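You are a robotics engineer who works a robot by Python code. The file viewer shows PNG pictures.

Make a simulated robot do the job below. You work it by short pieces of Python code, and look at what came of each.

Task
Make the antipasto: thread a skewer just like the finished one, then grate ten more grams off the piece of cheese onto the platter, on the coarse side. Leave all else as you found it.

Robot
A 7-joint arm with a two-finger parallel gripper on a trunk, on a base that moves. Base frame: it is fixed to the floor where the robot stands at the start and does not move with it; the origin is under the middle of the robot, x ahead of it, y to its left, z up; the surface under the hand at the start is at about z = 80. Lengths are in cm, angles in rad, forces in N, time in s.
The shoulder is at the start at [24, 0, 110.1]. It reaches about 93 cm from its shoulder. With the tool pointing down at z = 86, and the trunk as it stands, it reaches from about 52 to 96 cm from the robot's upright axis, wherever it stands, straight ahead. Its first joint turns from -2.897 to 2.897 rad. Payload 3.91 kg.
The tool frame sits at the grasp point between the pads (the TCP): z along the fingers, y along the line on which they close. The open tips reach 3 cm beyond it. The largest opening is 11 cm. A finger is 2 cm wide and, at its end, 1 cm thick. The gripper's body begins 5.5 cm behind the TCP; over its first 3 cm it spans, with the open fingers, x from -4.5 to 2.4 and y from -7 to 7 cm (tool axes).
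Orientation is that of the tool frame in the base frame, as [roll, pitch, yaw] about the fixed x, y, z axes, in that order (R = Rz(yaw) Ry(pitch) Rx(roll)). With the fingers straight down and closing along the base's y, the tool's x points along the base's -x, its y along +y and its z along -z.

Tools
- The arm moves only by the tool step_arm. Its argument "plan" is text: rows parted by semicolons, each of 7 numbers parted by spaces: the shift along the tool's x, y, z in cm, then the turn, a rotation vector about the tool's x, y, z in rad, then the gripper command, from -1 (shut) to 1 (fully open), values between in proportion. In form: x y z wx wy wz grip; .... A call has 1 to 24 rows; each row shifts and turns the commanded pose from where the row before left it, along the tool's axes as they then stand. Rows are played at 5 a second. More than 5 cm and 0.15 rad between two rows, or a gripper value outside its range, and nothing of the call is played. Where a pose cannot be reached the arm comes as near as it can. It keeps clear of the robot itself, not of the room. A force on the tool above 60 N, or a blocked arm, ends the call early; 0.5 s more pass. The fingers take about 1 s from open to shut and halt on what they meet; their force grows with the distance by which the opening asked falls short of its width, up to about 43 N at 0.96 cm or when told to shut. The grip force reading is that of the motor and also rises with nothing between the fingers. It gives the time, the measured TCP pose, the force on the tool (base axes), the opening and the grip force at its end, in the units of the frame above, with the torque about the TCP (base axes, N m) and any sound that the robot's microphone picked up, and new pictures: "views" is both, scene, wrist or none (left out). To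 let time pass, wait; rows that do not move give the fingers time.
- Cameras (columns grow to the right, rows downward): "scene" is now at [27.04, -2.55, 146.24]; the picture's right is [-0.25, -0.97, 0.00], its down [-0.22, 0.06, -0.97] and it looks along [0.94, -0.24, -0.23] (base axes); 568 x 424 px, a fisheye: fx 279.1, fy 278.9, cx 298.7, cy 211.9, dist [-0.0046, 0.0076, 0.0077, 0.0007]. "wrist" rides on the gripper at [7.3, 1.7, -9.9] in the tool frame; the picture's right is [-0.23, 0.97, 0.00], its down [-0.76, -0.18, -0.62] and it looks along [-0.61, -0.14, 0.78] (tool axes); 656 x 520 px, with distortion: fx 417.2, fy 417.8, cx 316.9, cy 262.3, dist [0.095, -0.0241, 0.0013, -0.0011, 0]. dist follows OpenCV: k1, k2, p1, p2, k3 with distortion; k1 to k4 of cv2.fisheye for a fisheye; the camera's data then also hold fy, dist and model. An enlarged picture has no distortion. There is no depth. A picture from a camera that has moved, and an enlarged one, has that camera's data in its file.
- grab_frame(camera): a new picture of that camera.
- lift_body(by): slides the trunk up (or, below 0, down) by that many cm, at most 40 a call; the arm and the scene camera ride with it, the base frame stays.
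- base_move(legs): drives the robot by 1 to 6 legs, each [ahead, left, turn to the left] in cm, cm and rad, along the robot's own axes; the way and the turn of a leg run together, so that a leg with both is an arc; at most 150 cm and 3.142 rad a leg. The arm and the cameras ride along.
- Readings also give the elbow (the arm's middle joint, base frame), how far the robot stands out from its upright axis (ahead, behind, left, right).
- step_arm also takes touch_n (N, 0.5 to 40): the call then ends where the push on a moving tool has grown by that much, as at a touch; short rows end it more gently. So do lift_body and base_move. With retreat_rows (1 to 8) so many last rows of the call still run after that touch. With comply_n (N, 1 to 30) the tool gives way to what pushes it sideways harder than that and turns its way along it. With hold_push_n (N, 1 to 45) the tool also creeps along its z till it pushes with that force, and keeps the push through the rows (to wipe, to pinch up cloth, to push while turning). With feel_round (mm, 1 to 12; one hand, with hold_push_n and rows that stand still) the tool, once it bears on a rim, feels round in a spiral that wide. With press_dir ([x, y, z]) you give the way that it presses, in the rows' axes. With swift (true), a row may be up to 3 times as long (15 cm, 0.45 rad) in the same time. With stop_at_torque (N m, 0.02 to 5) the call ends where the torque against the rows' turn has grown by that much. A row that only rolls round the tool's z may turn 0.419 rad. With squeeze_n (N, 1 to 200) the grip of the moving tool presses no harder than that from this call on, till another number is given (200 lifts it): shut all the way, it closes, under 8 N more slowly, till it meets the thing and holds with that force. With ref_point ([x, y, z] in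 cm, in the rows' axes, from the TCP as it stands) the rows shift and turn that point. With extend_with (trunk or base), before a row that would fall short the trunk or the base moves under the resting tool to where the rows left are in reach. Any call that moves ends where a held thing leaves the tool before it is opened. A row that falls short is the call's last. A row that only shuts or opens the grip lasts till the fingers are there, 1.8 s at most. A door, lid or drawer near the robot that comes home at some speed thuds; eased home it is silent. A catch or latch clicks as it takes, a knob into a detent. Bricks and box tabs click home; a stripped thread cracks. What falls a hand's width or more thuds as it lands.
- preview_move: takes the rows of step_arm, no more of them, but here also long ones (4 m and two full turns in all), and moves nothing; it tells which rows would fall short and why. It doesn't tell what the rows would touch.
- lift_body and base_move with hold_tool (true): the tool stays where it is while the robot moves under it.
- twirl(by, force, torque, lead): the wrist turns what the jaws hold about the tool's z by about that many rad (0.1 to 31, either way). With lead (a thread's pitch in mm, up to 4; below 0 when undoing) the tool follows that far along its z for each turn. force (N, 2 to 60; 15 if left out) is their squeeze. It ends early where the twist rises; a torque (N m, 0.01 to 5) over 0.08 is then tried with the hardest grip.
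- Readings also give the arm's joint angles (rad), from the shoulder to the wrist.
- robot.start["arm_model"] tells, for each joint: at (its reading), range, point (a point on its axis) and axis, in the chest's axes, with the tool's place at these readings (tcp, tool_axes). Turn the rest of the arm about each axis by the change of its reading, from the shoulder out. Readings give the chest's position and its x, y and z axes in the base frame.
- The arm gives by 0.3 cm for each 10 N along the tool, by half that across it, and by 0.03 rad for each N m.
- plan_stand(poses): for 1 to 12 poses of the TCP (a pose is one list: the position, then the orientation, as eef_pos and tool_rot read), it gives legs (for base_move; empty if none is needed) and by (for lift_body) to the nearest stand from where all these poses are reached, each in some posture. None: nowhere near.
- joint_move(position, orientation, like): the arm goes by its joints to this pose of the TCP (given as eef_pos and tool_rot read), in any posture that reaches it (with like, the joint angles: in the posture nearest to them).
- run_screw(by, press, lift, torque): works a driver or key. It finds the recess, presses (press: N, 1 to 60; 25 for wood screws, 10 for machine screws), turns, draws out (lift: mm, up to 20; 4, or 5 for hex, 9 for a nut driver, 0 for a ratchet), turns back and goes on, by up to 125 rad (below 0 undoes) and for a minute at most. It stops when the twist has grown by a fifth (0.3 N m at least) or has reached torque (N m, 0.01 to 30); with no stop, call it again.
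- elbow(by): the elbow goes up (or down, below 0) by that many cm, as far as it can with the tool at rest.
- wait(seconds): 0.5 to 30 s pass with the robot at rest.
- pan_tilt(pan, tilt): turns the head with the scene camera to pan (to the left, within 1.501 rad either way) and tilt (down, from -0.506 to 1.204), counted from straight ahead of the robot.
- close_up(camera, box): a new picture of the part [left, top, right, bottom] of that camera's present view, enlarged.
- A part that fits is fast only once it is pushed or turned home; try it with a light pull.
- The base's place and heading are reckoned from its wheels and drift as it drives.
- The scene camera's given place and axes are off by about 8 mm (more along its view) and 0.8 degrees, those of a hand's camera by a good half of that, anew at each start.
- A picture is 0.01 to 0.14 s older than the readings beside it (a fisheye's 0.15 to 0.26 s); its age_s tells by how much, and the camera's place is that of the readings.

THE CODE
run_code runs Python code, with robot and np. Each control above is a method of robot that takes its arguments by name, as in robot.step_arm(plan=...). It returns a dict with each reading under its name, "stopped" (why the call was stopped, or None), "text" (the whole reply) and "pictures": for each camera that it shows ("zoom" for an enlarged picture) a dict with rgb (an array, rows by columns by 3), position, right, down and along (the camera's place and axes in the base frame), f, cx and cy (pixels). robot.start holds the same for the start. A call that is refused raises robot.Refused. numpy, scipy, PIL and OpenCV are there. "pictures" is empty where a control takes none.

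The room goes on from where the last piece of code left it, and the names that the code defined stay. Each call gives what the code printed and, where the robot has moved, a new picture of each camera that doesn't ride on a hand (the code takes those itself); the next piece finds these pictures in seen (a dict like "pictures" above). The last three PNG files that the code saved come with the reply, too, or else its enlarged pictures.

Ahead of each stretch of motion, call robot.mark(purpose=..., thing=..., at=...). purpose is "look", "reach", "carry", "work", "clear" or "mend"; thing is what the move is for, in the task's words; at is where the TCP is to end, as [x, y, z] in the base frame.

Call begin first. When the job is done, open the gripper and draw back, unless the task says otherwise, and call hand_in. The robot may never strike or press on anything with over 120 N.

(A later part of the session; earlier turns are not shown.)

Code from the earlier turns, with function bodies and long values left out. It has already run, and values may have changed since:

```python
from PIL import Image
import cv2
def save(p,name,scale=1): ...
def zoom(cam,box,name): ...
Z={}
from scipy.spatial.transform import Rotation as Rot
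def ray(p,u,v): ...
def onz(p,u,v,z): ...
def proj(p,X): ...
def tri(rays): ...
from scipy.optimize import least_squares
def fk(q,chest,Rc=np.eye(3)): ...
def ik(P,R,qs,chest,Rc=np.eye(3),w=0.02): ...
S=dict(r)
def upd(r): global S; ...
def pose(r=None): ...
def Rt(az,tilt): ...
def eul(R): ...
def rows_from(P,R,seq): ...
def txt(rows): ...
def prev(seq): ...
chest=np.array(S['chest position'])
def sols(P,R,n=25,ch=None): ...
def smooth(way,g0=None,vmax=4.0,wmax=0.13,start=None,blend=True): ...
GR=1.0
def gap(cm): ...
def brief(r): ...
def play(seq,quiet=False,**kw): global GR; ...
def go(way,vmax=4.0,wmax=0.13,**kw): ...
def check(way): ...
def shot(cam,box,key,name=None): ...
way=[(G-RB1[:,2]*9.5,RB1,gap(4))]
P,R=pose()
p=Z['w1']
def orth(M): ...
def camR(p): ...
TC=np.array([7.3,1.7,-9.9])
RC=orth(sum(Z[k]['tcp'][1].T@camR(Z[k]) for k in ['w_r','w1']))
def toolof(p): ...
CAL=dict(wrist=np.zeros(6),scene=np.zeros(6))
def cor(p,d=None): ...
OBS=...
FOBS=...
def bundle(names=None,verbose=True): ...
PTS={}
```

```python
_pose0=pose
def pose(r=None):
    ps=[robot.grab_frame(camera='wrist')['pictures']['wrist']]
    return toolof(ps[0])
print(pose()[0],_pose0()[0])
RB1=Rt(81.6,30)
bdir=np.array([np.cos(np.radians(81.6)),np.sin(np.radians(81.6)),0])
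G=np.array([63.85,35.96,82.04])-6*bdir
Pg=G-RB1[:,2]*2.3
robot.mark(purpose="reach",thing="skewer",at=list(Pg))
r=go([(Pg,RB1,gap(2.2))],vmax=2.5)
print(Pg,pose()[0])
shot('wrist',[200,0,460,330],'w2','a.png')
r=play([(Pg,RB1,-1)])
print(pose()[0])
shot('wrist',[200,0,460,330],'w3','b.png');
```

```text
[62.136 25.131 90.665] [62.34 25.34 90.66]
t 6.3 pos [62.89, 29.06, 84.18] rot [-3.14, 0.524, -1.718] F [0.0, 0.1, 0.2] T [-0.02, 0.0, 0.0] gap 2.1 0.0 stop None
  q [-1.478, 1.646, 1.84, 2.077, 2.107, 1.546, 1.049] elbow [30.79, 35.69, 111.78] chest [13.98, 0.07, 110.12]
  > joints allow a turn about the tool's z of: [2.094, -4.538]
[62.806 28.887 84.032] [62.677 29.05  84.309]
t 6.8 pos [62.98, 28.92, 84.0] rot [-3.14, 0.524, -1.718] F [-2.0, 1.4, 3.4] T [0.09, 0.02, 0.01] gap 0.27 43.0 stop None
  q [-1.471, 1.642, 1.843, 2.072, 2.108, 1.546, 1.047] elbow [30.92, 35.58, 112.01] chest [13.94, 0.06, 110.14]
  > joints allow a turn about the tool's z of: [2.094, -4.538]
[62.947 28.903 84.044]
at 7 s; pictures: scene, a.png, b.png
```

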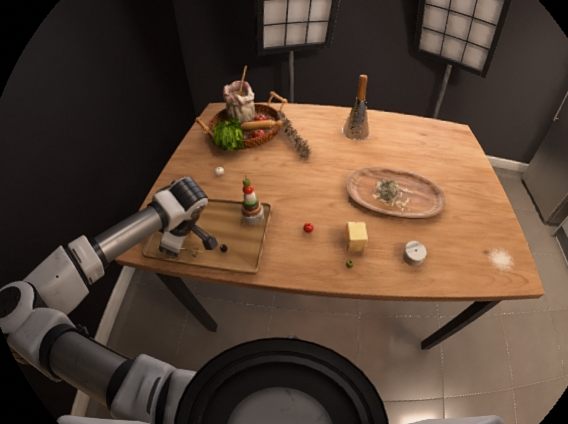

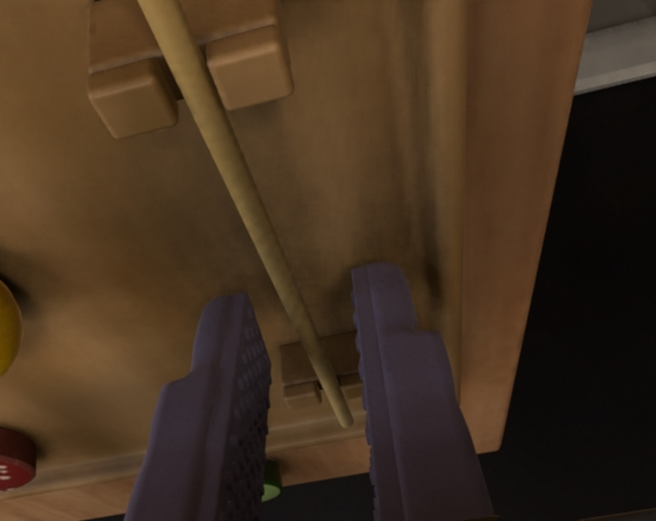

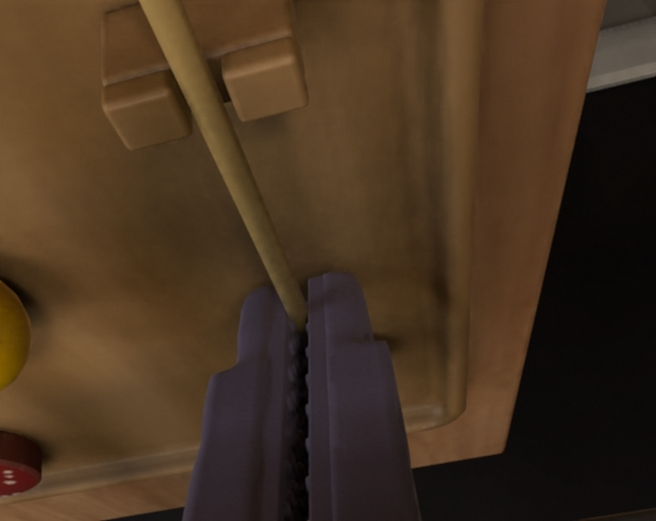

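```python
CMD=[np.array([62.96,28.86,83.86]),RB1.copy()]
def meas():
    p=robot.grab_frame(camera='wrist')['pictures']['wrist']
    a=toolof(p);b=_pose0()
    return (a[0]+b[0])/2,orth(a[1]+b[1])
def pose(r=None): return CMD[0].copy(),CMD[1].copy()
LOG=[]
def play(seq,quiet=False,**kw):
    global GR
    kw.setdefault('views','none')
    while seq:
        n=len(seq) if len(seq)<=24 else (len(seq)+1)//2 if len(seq)<=48 else 24
        part,seq=seq[:n],seq[n:]
        P,R=pose()
        r=upd(robot.step_arm(plan=txt(rows_from(P,R,part)),**kw));GR=part[-1][2]
        m=meas()
        if r['stopped'] or any(k in kw for k in('hold_push_n','comply_n')):
            CMD[0],CMD[1]=m
        else:
            CMD[0],CMD[1]=np.array(part[-1][0],float),part[-1][1]
        LOG.append((pose(),m,r['contact_force']))
        if r['stopped']: break
    if not quiet:
        brief(r);print('  meas-cmd',m[0]-CMD[0],Rot.from_matrix(m[1]@CMD[1].T).as_rotvec())
    return r
def txt(rows): return ';'.join(' '.join('%.5f'%v for v in r) for r in rows)
def shot(cam,box,key,name=None):
    p=robot.close_up(camera=cam,box=[int(round(b)) for b in box])['pictures']['zoom'] if box is not None else robot.grab_frame(camera=cam)['pictures'][cam]
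    p=dict(p);m=meas();c=pose()
    P=(2*m[0]+c[0])/3;R=m[1]
    p['tcp']=(P,R);p['cam']=cam
    if cam=='wrist': setpose(p,P,R)
    Z[key]=p
    if name: save(p,name)
    return p
def setpose(p,P,R):
    p['position']=P+R@TC;p['right'],p['down'],p['along']=(R@RC).T;p['tcp']=(P,R)
def look(cam,X,half,key,name=None):
    p=shot(cam,None,'tmp');u,v=proj(cor(p),X);h,w=p['rgb'].shape[:2]
    hx=half;hy=half*(0.79 if cam=='wrist' else 1)
    u=np.clip(u,hx,w-hx);v=np.clip(v,hy,h-hy)
    return shot(cam,[u-hx,v-hy,u+hx,v+hy],key,name)
for k in Z:
    if Z[k]['cam']=='wrist':
        R=toolof(Z[k])[1]
        if k in('w_sk','w_r','w_l','wf1','wf2'): setpose(Z[k],np.array([58.96,22.58,109.6]),orth(R+Z[k]['tcp'][1]))
        elif k.startswith('w1'): setpose(Z[k],np.array([62.21,25.245,90.7]),orth(R+Z[k]['tcp'][1]))
        elif k=='w2': setpose(Z[k],np.array([62.8,29.04,84.21]),orth(R+_pose0()[1]))
        elif k=='w3': setpose(Z[k],np.array([62.95,28.9,84.0]),orth(R+_pose0()[1]))
OBS['skB'].append(('w2',346,423));OBS['b2']+=[('w2',113,138),('w3',128,150)];OBS['b1'].append(('w2',290,409))
bundle()
c=cor('s2')
for z in (82.5,83,83.5): print(z,onz(c,437,296,z),onz(c,373,290,z),onz(c,500,310,z),onz(c,440,347,z),onz(c,418,379,80))
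print('cheese bottom',onz(c,64,292,80),onz(c,150,292,80))
for z in (85,86,87):print(z,onz(c,77,232,z),onz(c,168,231,z),onz(c,66,147,z),onz(c,150,149,z))
```

```text
cost 16.474019052488593 96
[-0.056 -0.184  0.131] [-0.078  0.042  0.203]
[0.521 0.412 1.141] [-0.96  -0.294 -0.346] [0.965 2.955]
[-0.3  0.2 -0.1  0.1  0.  -0.  -0.7  0.1 -0.1  0.  -0.1 -0.   0.5 -1.  -0.9  0.4 -0.2  0.1  0.  -0.5 -0.5  0.2 -0.   0.3  0.   0.1  0.6 -0.4  0.3
  0.6  0.4 -0.5  0.3  0.1  0.2 -0.3  0.1 -0.1 -0.   0.4  0.   0.1  0.1 -0.2  0.  -0.1 -0.1  0.1 -0.   0.1  0.2  0.7  0.5 -0.6  0.1  0.2  0.4  1.1
  0.1 -1.8  0.2  0.   0.7  1.2 -0.1  0.2 -0.3 -0.5 -0.6 -0.3 -0.3 -0.3 -2.4  0.7  0.9 -0.5  1.5  0.6  0.2  0.1  0.7 -0.3 -0.2 -0.5  0.4 -0.2  0.1
  0.5  0.7  0.6  1.6 -1.4 -0.4 -0.5 -0.7 -0.9]
cuc [70.896 43.926 81.21 ]
sal [75.644 33.712 81.877]
bread [87.463 33.499 81.481]
yel [68.981 26.531 83.29 ]
moz [92.756 21.895 82.085]
skB [63.901 36.036 82.052]
skT [61.628 21.061 82.166]
finT [73.985  9.441 96.084]
tom [69.3   -5.364 81.955]
blk [62.989 16.141 82.594]
b1 [64.764 33.675 82.223]
b2 [63.313 23.797 82.296]
82.5 [ 59.46 -31.96  82.5 ] [ 59.919 -28.994  82.5  ] [ 58.571 -34.699  82.5  ] [ 56.727 -31.182  82.5  ] [ 56.424 -30.886  80.   ]
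83 [ 59.163 -31.686  83.   ] [ 59.619 -28.746  83.   ] [ 58.283 -34.401  83.   ] [ 56.454 -30.914  83.   ] [ 56.424 -30.886  80.   ]
83.5 [ 58.867 -31.412  83.5  ] [ 59.318 -28.498  83.5  ] [ 57.994 -34.103  83.5  ] [ 56.182 -30.647  83.5  ] [ 56.424 -30.886  80.   ]
cheese bottom [ 61.954 -14.699  80.   ] [ 61.774 -19.012  80.   ]
85 [ 62.174 -14.672  85.   ] [ 62.05  -19.004  85.   ] [ 67.273 -14.953  85.   ] [ 66.973 -19.119  85.   ]
86 [ 61.503 -14.419  86.   ] [ 61.382 -18.67   86.   ] [ 66.507 -14.695  86.   ] [ 66.213 -18.783  86.   ]
87 [ 60.831 -14.165  87.   ] [ 60.713 -18.337  87.   ] [ 65.742 -14.436  87.   ] [ 65.453 -18.447  87.   ]
at 7 s; pictures: none, as the robot has not moved
```

```python
P3,R3=Z['w3']['tcp']
bl=R3.T@(PTS['skB']-P3);tp=R3.T@(PTS['skT']-P3);print(bl,tp)
bl[1]=0;tp[1]=0
RB2=Rt(75,-60)
H=np.array([59.15,-31.7,83.05])
back=np.array([np.cos(np.radians(75)),np.sin(np.radians(75)),0])
Pv=H+np.array([0,10,5.5])-RB2@bl
P,R=pose()
way=[(P+[0,0,3],R,-1),(P+[-1,-3,11],Rt(81,22),-1),([59.5,3,101],Rt(78,-20),-1),(Pv,RB2,-1)]
check(way);print(Pv)
robot.mark(purpose="carry",thing="skewer",at=list(H+[0,0,-2.4]-RB2@bl))
r=go(way)
shot('wrist',None,'w4','a.png')
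look('wrist',H,80,'w4z','b.png')
look('scene',H+[0,7,10],55,'s4z','c.png');
```

```text
[-5.253  0.119  5.292] [ 7.797  0.149 -2.396]
every row is in reach
16 rows
[ 59.656 -19.81   95.746]
t 10.4 pos [59.65, -19.87, 95.85] rot [-3.134, -1.046, -1.835] F [-0.5, 0.2, 0.5] T [-0.02, 0.0, -0.01] gap 0.27 42.9 stop None
  q [-1.004, 1.147, 1.45, 2.149, 1.15, 1.119, 0.819] elbow [44.74, 26.03, 95.78] chest [13.98, 0.07, 110.16]
  > joints allow a turn about the tool's z of: [2.269, -5.061]
  meas-cmd [-0.042 -0.066  0.122] [-0.001 -0.003  0.003]
at 10 s; pictures: scene, a.png, b.png, c.png
```

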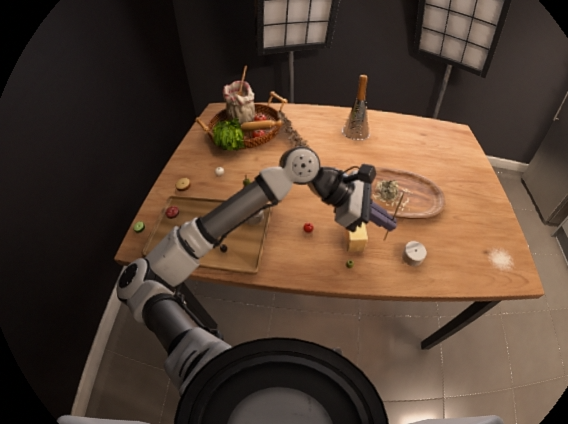

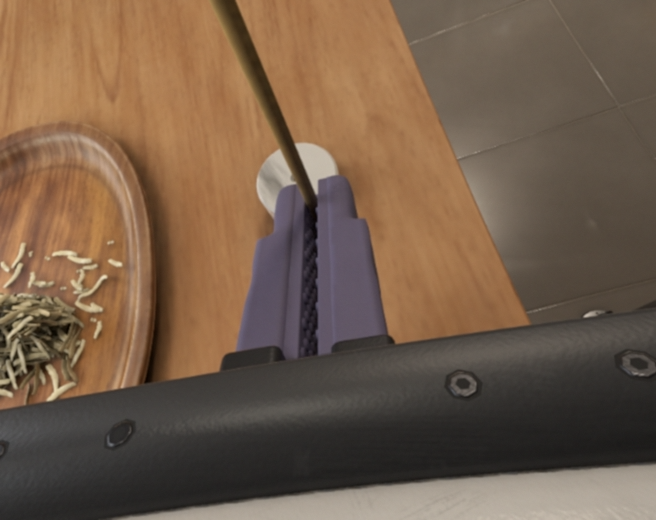

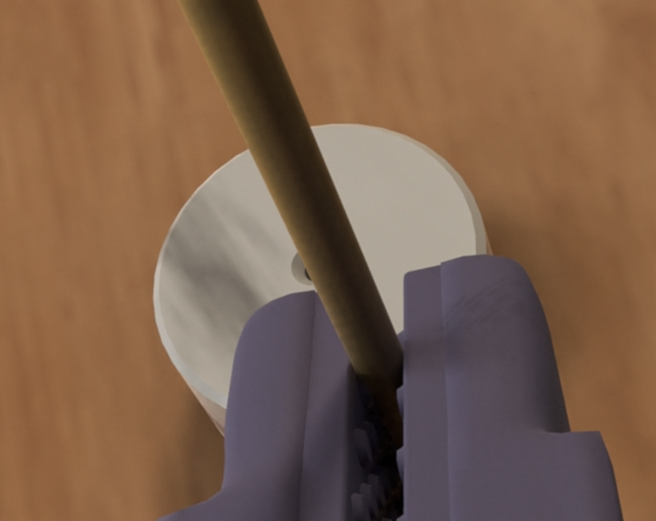

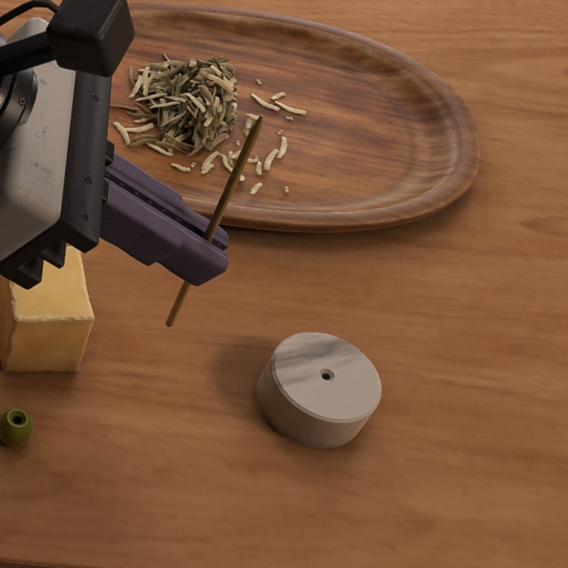

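```python
def circ(p,uv,z):
    X=np.array([onz(p,u,v,z)[:2] for u,v in uv])
    s=least_squares(lambda c:np.linalg.norm(X-c[:2],axis=1)-c[2],np.r_[X.mean(0),2]);return s.x,np.abs(s.fun).max()
c=cor('w4z')
print(circ(c,[(154,295),(165,240),(200,185),(248,150),(312,127),(355,124),(165,353),(195,393),(484,232),(455,172)],82.9))
print(onz(c,313,262,83.05),onz(cor('s4z'),327.5,375,83.05))
print(tri([ray(c,313,262),ray(cor('s4z'),327.5,375)]))
P,R=Z['s4z']['tcp']
print(proj(cor('s4z'),P+R@bl),proj(cor('s4z'),P+R@tp))
def over(key,Xs,name,sc=1):
    p=cor(key);im=cv2.resize(p['rgb'].astype(np.uint8),None,fx=sc,fy=sc,interpolation=cv2.INTER_CUBIC).copy()
    for u,v in np.atleast_2d(proj(p,np.array(Xs))):
        if abs(u)<5000 and abs(v)<5000: cv2.circle(im,(int(round((u+.5)*sc-.5)),int(round((v+.5)*sc-.5))),1,(0,255,255),-1)
    Image.fromarray(im).save(name)
line=[P+R@(bl+(tp-bl)*t) for t in np.linspace(0,1,31)]
over('w4',line[8:27],'a.png',1.5)
look('scene',H+[0,6,4],36,'s4y');over('s4y',[line[0],line[-1],H],'b.png',1.5)
q=np.array(S['joint angles'])
for d in ([0,-10,-4.5],[0,-10,-8]):
    q,e=ik(P+d,R,q,chest);print(q,fk(q,chest)[2][3])
```

```text
(array([ 59.385, -31.653,   2.888]), np.float64(0.03421305249348627))
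[ 59.377 -31.728  83.05 ] [ 59.336 -31.817  83.05 ]
(array([ 59.385, -31.843,  82.94 ]), [0.031405075402278965, 0.03140507540228151])
[171.782 327.01 ] [258.243 120.702]
[-0.759  1.112  1.534  2.064  1.343  0.947  0.718] [49.874 19.751 94.322]
[-0.778  1.065  1.599  2.035  1.372  0.93   0.782] [48.843 19.633 92.616]
at 10 s; pictures: a.png, b.png
```

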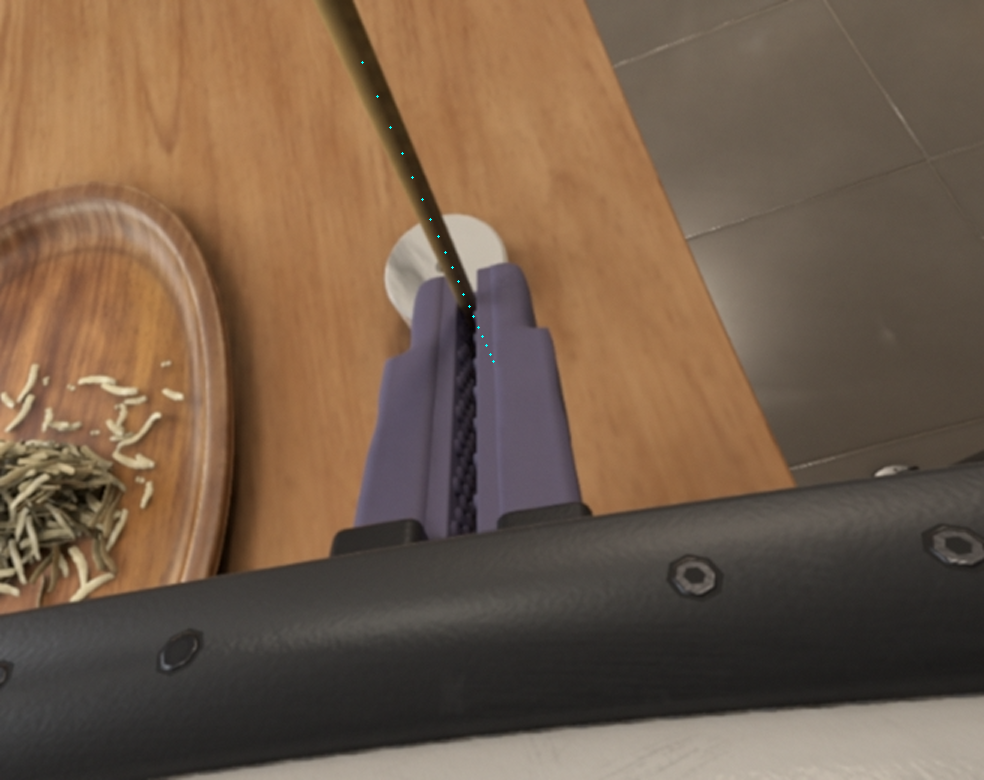

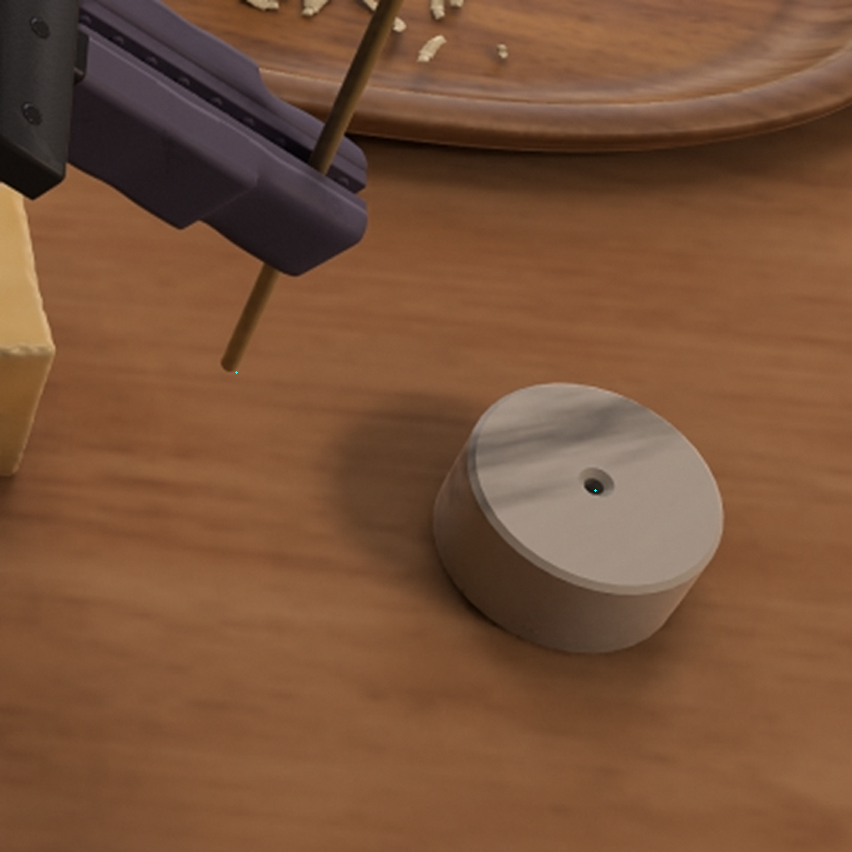

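```python
def toolplane(key,u,v):
    o,d=ray(cor(key),u,v);P,R=Z[key]['tcp'];o=R.T@(o-P);d=R.T@d;return o-d*o[1]/d[1]
b2=toolplane('s4y',229/1.5,367/1.5);t2=toolplane('s4z',260.5,117);print(b2,t2,np.linalg.norm(b2-t2))
a_old=np.degrees(np.arctan2(*(bl-tp)[[2,0]]*[1,-1]));a_new=np.degrees(np.arctan2(*(b2-t2)[[2,0]]*[1,-1]));print(a_old,a_new)
ang=0.3*a_old+0.7*a_new
bl2=0.4*bl+0.6*b2
RB2=Rt(75,-(90-ang))
H=np.array([59.37,-31.75,83.0])
r=go([(H+[0,2,2.6]-RB2@bl2,RB2,-1),(H+[0.03,0.04,0.55]-RB2@bl2,RB2,-1)],vmax=2.5)
look('scene',H+[0,0,3],24,'s5');P,R=Z['s5']['tcp'];over('s5',[P+R@bl2,H],'b.png',1.5)
print(P+R@bl2)
look('scene',H+[0,3,8],60,'s5w','a.png');
```

```text
[-5.234  0.     5.092] [ 8.004  0.    -2.487] 15.254305902624731
30.501073307306275 29.79011099802421
t 11.9 pos [59.93, -29.99, 90.69] rot [-3.137, -1.046, -1.835] F [-0.7, -0.7, -0.4] T [0.01, -0.04, 0.01] gap 0.27 43.4 stop None
  q [-0.754, 1.115, 1.546, 2.046, 1.333, 0.937, 0.74] elbow [49.97, 19.59, 94.08] chest [13.98, 0.07, 110.16]
  > joints allow a turn about the tool's z of: [2.269, -5.411]
  meas-cmd [ 0.067 -0.184 -0.069] [ 0.001 -0.003  0.002]
[ 59.468 -31.828  83.501]
at 12 s; pictures: scene, b.png, a.png
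```

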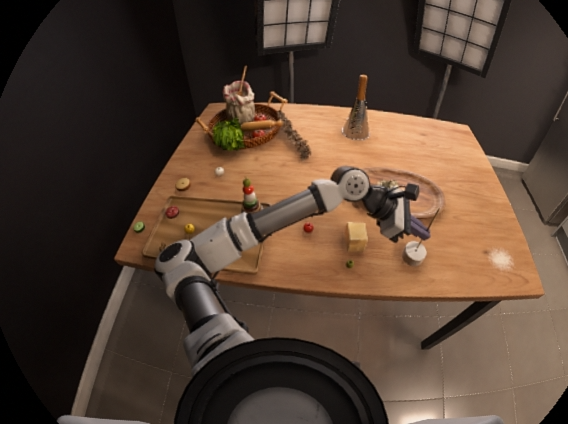

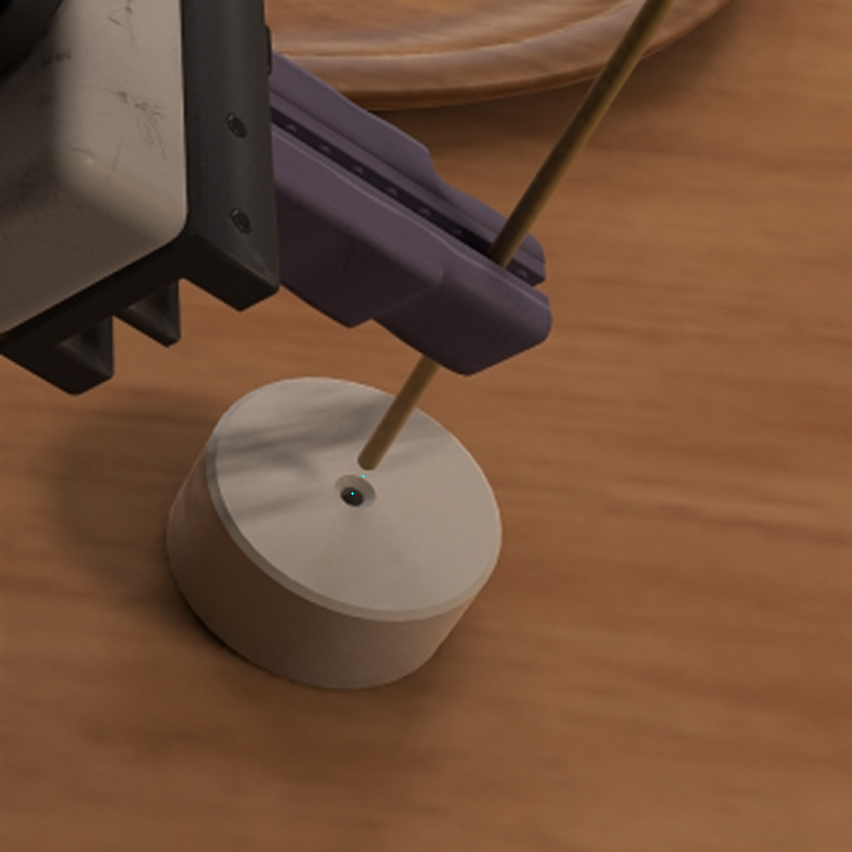

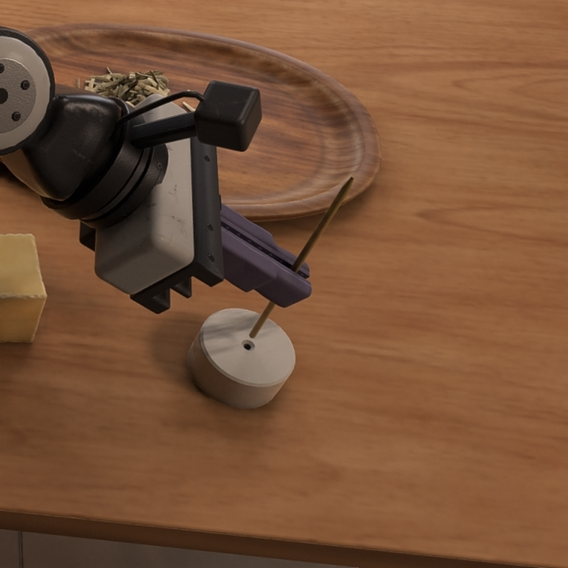

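```python
P,R=pose()
robot.mark(purpose="work",thing="skewer into its holder",at=list(P+[-0.13,0.03,-3]))
seq=[(P+[-0.13,0.03,-d],R,-1) for d in (0.3,0.7,1.1,1.5)]
r=play(seq,touch_n=4)
look('scene',H+[0,0,3],24,'s6');P,R=Z['s6']['tcp'];over('s6',[P+R@bl2,H],'b.png',1.5)
print(P+R@bl2)
```

```text
t 13.2 pos [59.82, -29.86, 89.85] rot [-3.137, -1.046, -1.835] F [0.8, 0.6, -0.7] T [0.02, 0.02, -0.06] gap 0.27 43.0 stop stopped in row 4: the force on the tool changed by as much as was asked; the commanded pose now lies on the row's line, as far along as the tool got
  q [-0.763, 1.107, 1.562, 2.046, 1.34, 0.934, 0.75] elbow [49.86, 19.56, 94.1] chest [13.98, 0.07, 110.16]
  > joints allow a turn about the tool's z of: [2.269, -5.411]
  > stopped in row 4: the force on the tool changed by as much as was asked; the commanded pose now lies on the row's line, as far along as the tool got
  meas-cmd [0. 0. 0.] [0. 0. 0.]
[ 59.352 -31.697  82.772]
at 13 s; pictures: scene, b.png
```

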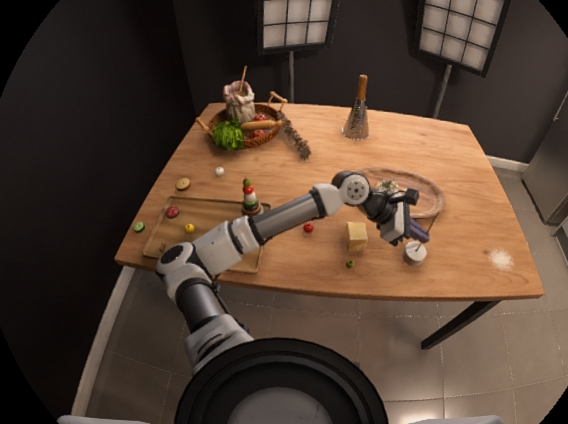

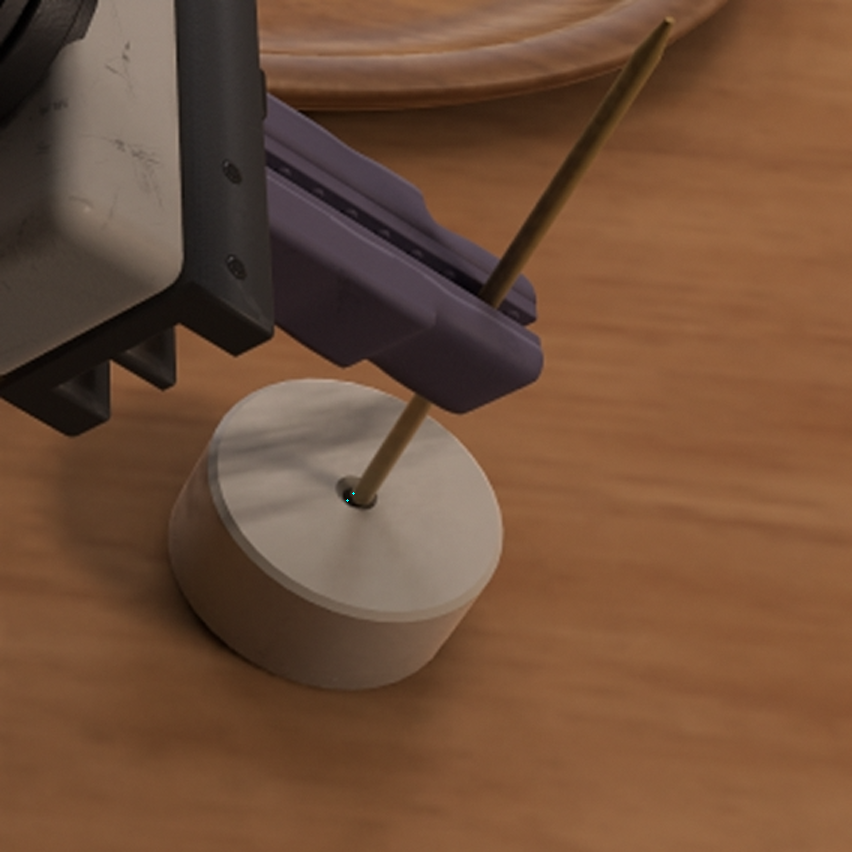

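```python
b3=toolplane('s6',361/1.5,497/1.5);t3=toolplane('s6',669/1.5,19/1.5);print(b3,t3,np.degrees(np.arctan2(*(b3-t3)[[2,0]]*[1,-1])))
b4=toolplane('s5',368/1.5,461/1.5);t4=toolplane('s5w',352,178);print(b4,t4,np.degrees(np.arctan2(*(b4-t4)[[2,0]]*[1,-1])))
c=cor('s6');print(onz(c,361/1.5,497/1.5,82.85),onz(c,356/1.5,492/1.5,83.0),onz(c,353/1.5,497/1.5,82.8))
look('scene',H,9,'s6z','a.png')
shot('wrist',None,'w6');P,R=Z['w6']['tcp'];over('w6',[P+R@(bl+(tp-bl)*t) for t in np.linspace(0,1,31)][8:27],'b.png',1.5)
```

```text
[-4.977  0.     5.284] [ 8.156  0.    -2.396] 30.31965896768475
[-4.829  0.     4.849] [ 8.169  0.    -2.785] 30.427524888096062
[ 59.349 -31.971  82.85 ] [ 59.382 -31.826  83.   ] [ 59.385 -31.835  82.8  ]
at 13 s; pictures: a.png, b.png
```

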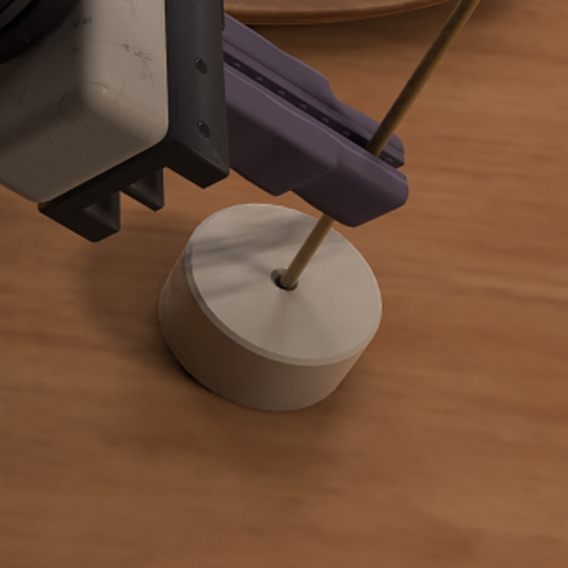

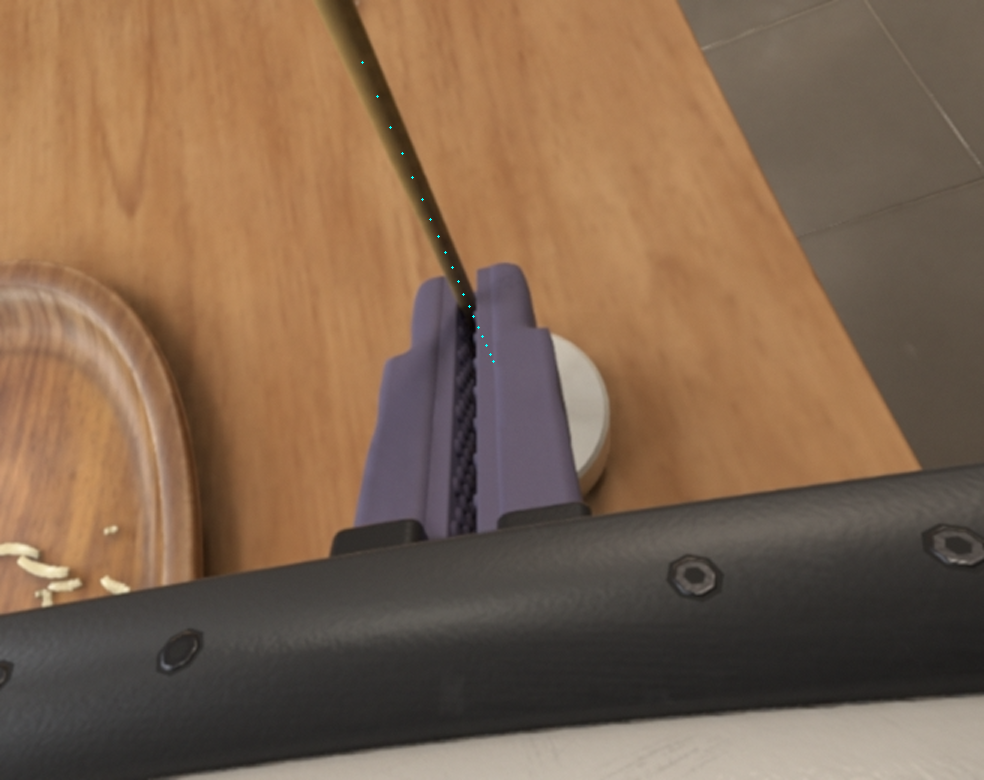

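```python
P,R=pose()
seq=[(P+[0.04,0.15,-d],R,-1) for d in (0.0,0.2,0.5,0.85,1.2)]
r=play(seq,touch_n=6)
look('scene',H+[0,0,3],24,'s7');P,R=Z['s7']['tcp'];over('s7',[P+R@bl2,H],'b.png',1.5)
print(P+R@bl2)
```

```text
t 14.6 pos [59.94, -29.67, 88.73] rot [-3.137, -1.046, -1.835] F [1.1, 0.3, -0.4] T [0.0, -0.03, -0.02] gap 0.27 42.9 stop None
  q [-0.773, 1.091, 1.583, 2.037, 1.347, 0.93, 0.775] elbow [49.53, 19.85, 93.31] chest [13.98, 0.07, 110.16]
  > joints allow a turn about the tool's z of: [2.269, -5.585]
  meas-cmd [ 0.01  -0.035  0.012] [-0.     0.     0.001]
[ 59.397 -31.573  81.581]
at 15 s; pictures: scene, b.png
```

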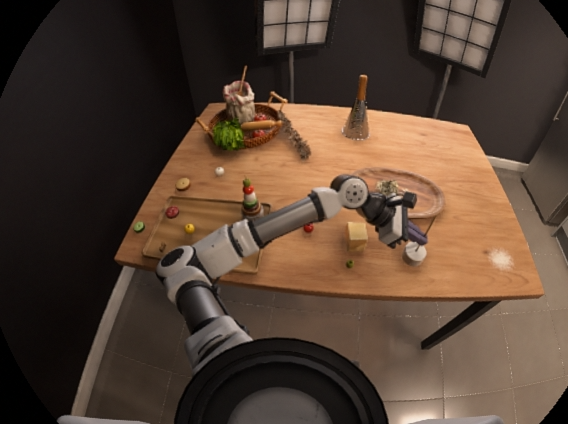

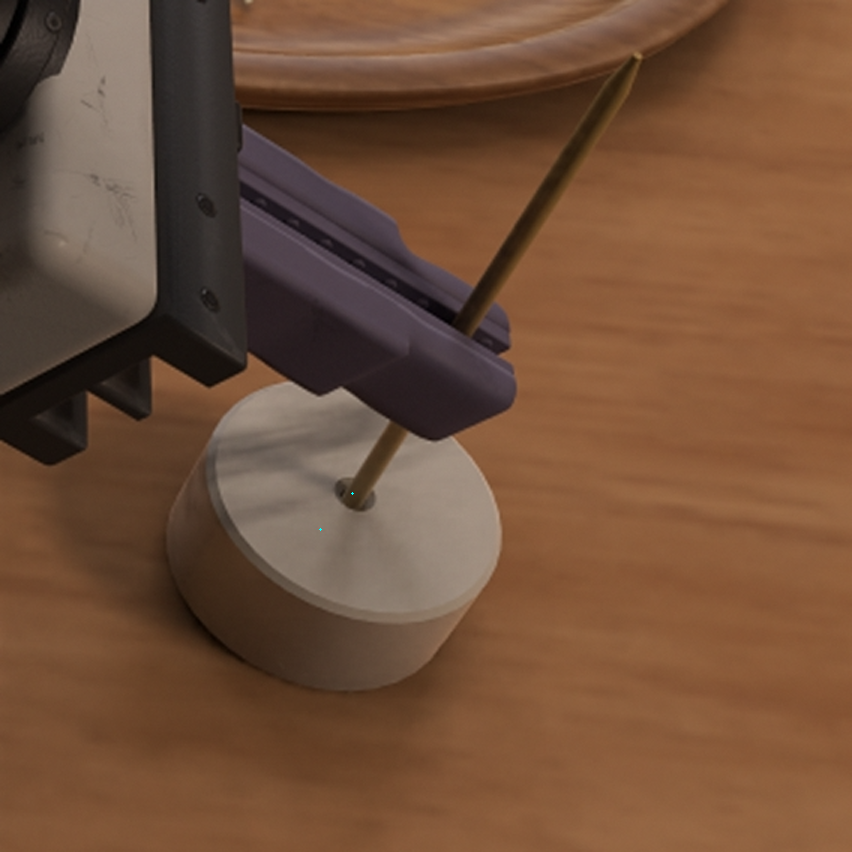

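```python
P,R=pose()
seq=[(P+[0,0,-d],R,-1) for d in (0.35,0.7,0.95,1.15,1.35,1.55,1.7)]
r=play(seq,touch_n=7)
look('scene',H+[0,0,3],24,'s8');P,R=Z['s8']['tcp'];over('s8',[P+R@bl2,H],'b.png',1.5)
print(P+R@bl2)
```

```text
t 16.5 pos [59.84, -29.65, 87.62] rot [-3.135, -1.045, -1.837] F [-0.1, 0.2, 0.8] T [0.02, 0.0, 0.04] gap 0.27 42.4 stop stopped in row 7: the force on the tool changed by as much as was asked; the commanded pose now lies on the row's line, as far along as the tool got
  q [-0.782, 1.075, 1.606, 2.026, 1.354, 0.925, 0.799] elbow [49.0, 19.58, 92.82] chest [13.97, 0.07, 110.15]
  > joints allow a turn about the tool's z of: [2.094, -5.585]
  > stopped in row 7: the force on the tool changed by as much as was asked; the commanded pose now lies on the row's line, as far along as the tool got
  meas-cmd [0. 0. 0.] [0. 0. 0.]
[ 59.368 -31.521  80.517]
at 17 s; pictures: scene, b.png
```

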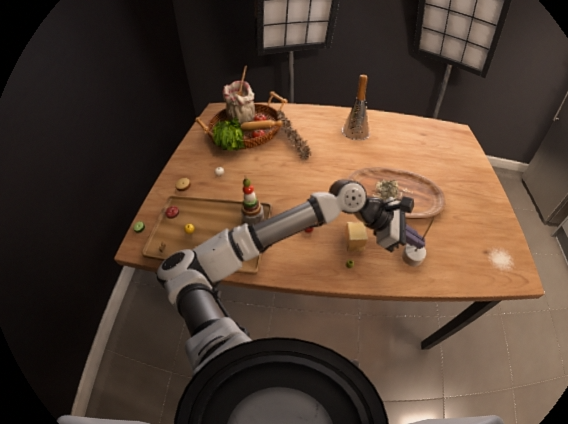

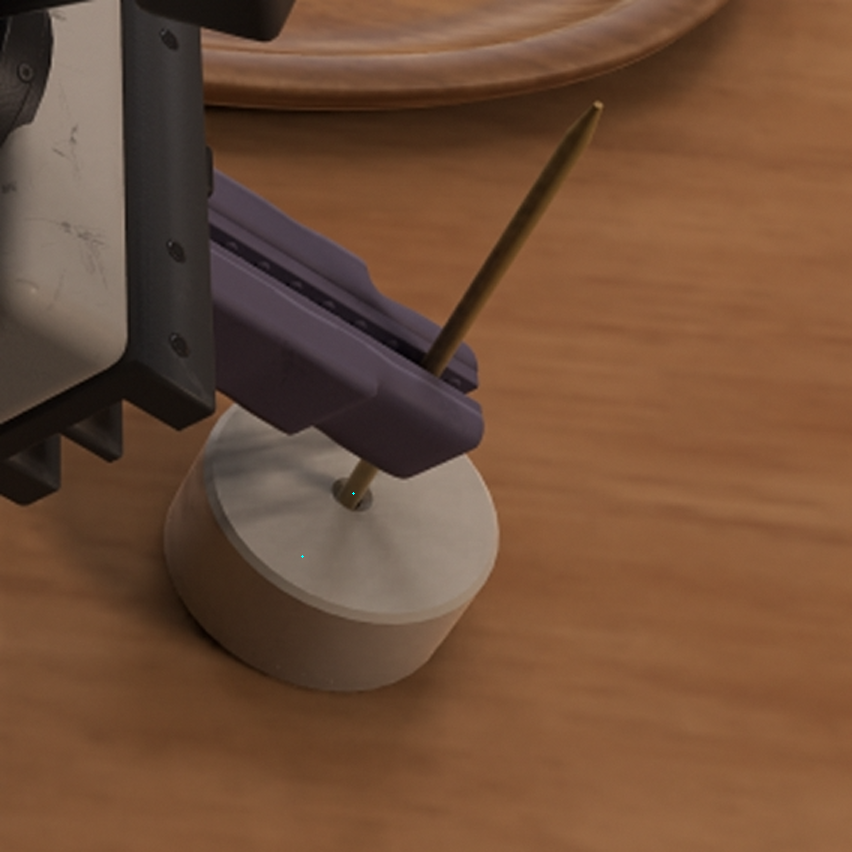

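```python
OBST=dict(fin=((74,9.4),1.5,96.2),finb=((74,9.4),3,88),yel=((69,26.5),1.5,83.3),cheese=((64.6,-16.9),3.3,85.4),sk=((59.4,-31.7),0.3,95.7),hold=((59.4,-31.7),3,83))
def segpts(a,b,n=12): return [a+(b-a)*t for t in np.linspace(0,1,n)]
def simulate(way,start=None,q=None,skip=(),verbose=True):
    seq=smooth(way,start=start);q=np.array(S['joint angles']) if q is None else q;ch=np.array(S['chest position']);Rc=np.array(S['chest axes']).T
    best={};emax=0;ez=[]
    for P,R,g in seq:
        q,e=ik(P,R,q,ch,Rc);emax=max(e,emax);_,_,J=fk(q,ch,Rc);ez.append(J[3][2])
        parts=[('upper',x,7) for x in segpts(J[1],J[3],5)]+[('fore',x,5.5) for x in segpts(J[3],J[5])]+[('wrist',J[5],7),('cam',P+R@[8,1.9,-10.9],2.6)]+[('body',P+R@[x,y,z],0) for x in(-4.5,-1,2.4) for y in np.linspace(-7,7,9) for z in(-5.5,-8.5,-11)]+[('fing',P+R@[0,y*((g+1)*2.75+.6),z],1) for y in(-1,1) for z in(2.2,0,-3)]
        for n,x,rad in parts:
            ds={o:np.hypot(max(0,np.hypot(*(x[:2]-c))-ro),max(0,x[2]-zt))-rad for o,(c,ro,zt) in OBST.items() if o not in skip}
            if n!='fing': ds['table']=np.hypot(max(0,50-x[0]),x[2]-80)-rad
            for o,d in ds.items():
                if o not in best or d<best[o][0]:best[o]=(round(float(d),1),n)
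    if verbose: print('rows',len(seq),'err',round(emax,2),'elbow',J[3],'min z',round(min(ez),1),'q',q,'\n ',{k:v for k,v in best.items() if v[0]<9})
    return q
P,R=pose()
Pa=np.array([62.5,-19,104.]);Ra=Rt(72,-52)
way=[(P-R[:,2]*3.5,R,gap(3)),(Pa,Ra,gap(5))]
RBr=Rt(28,40);Br=np.array([87.46,33.5,80.0])
simulate(way+[([72,12,106],Rt(45,10),gap(7)),(Br+[0,0,2.5]-RBr[:,2]*12,RBr,gap(7))])
robot.mark(purpose="clear",thing="skewer",at=list(Pa))
r=play([(P,R,gap(2.5))]+smooth(way,g0=gap(2.5)))
TIP=np.array([59.4,-31.7,95.6])
look('wrist',TIP,60,'w9');over('w9',[TIP],'a.png',1.5)
look('scene',H+[0,0,6],36,'s9');over('s9',[TIP,H],'b.png',1.5)
look('wrist',H,60,'w9h');over('w9h',[H],'c.png',1.5)
```

```text
rows 22 err 0.0 elbow [ 34.553  34.616 108.454] min z 93.3 q [-1.371  1.527  1.605  1.775  2.206  1.136  2.109] 
  {'fin': (5.0, 'fing'), 'cheese': (2.7, 'body'), 'sk': (0.9, 'fing'), 'hold': (3.5, 'fing'), 'table': (6.4, 'upper')}
t 19.3 pos [62.71, -18.92, 103.92] rot [-3.138, -0.908, -1.886] F [0.6, -0.8, 0.3] T [0.04, 0.01, 0.01] gap 5.08 0.0 stop None
  q [-0.871, 1.365, 1.258, 2.023, 1.011, 1.262, 0.757] elbow [49.51, 25.04, 103.95] chest [13.98, 0.07, 110.16]
  > joints allow a turn about the tool's z of: [2.443, -4.538]
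  meas-cmd [ 0.129  0.033 -0.065] [-0.002 -0.002  0.001]
at 19 s; pictures: scene, a.png, b.png, c.png
```

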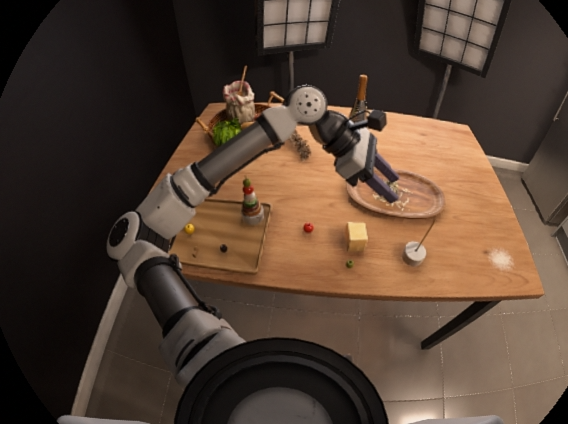

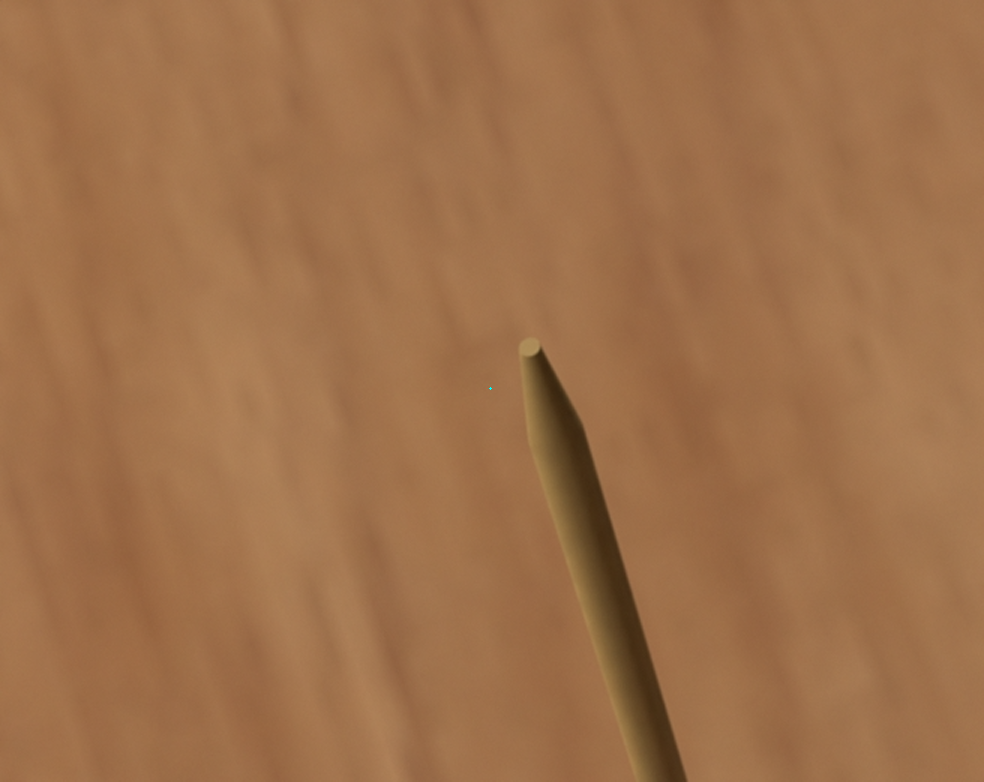

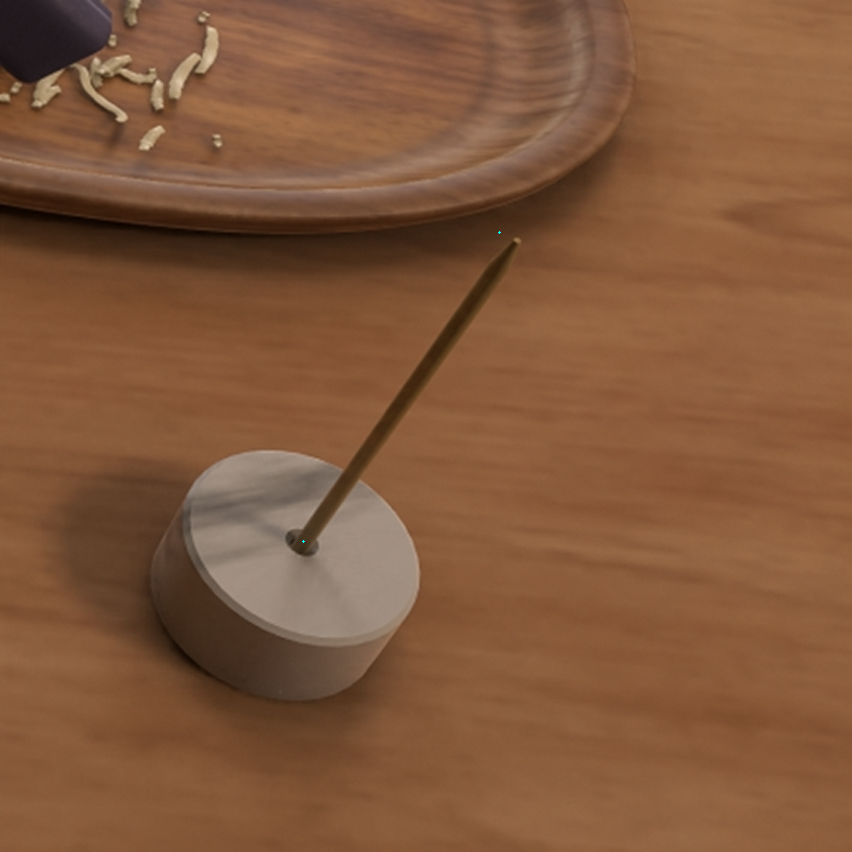

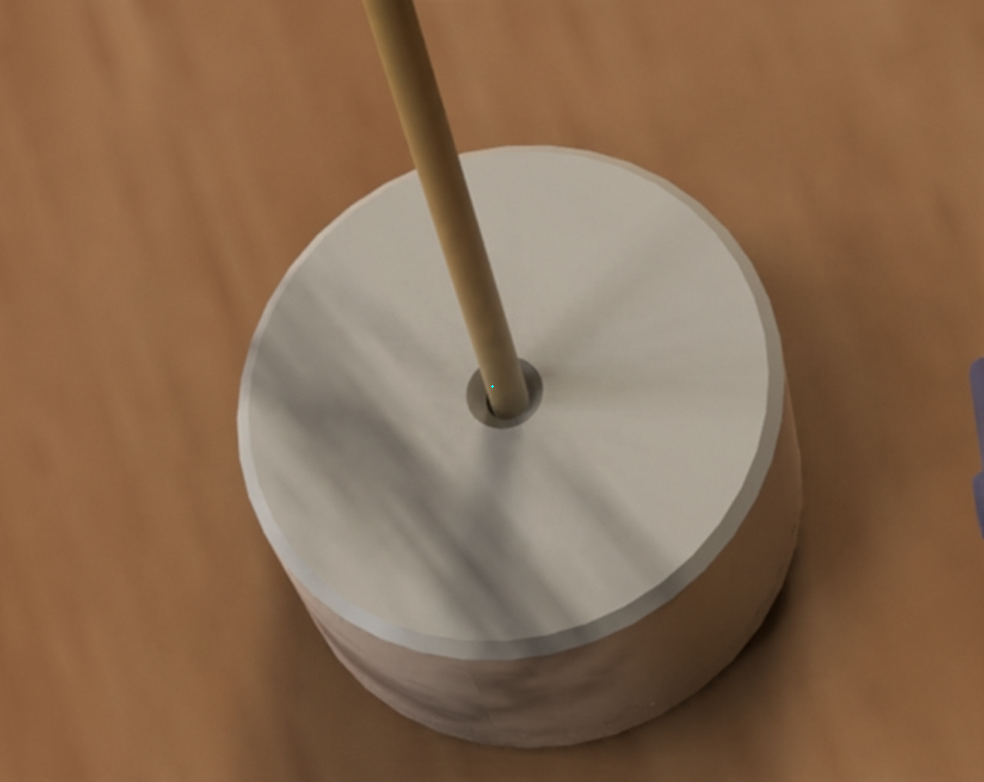

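```python
def px(u,v,sc=1.5): return ((u+.5)/sc-.5,(v+.5)/sc-.5)
OBS['tip9']=[('w9',*px(530,347)),('s9',*px(517,241))]
OBS['H9']=[('w9h',*px(504,392)),('s9',*px(302,542))]
OBS['H4']=[('w4z',313,263),('s4z',327.5,375)]
bundle(verbose=False);print(PTS['tip9'],PTS['H9'],PTS['H4'],PTS['bread'],PTS['sal'],PTS['cuc'],PTS['moz'])
look('scene',[90,28,81],36,'s9b','a.png')
look('scene',[64,-10,81],36,'s9t','b.png')
look('scene',[74,9.4,88],36,'s9f','c.png');
```

```text
[ 59.043 -31.756  95.7  ] [ 59.305 -31.563  83.133] [ 59.383 -31.73   83.024] [87.462 33.5   81.477] [75.643 33.714 81.873] [70.896 43.927 81.207] [92.67  21.9   82.156]
at 19 s; pictures: a.png, b.png, c.png
```

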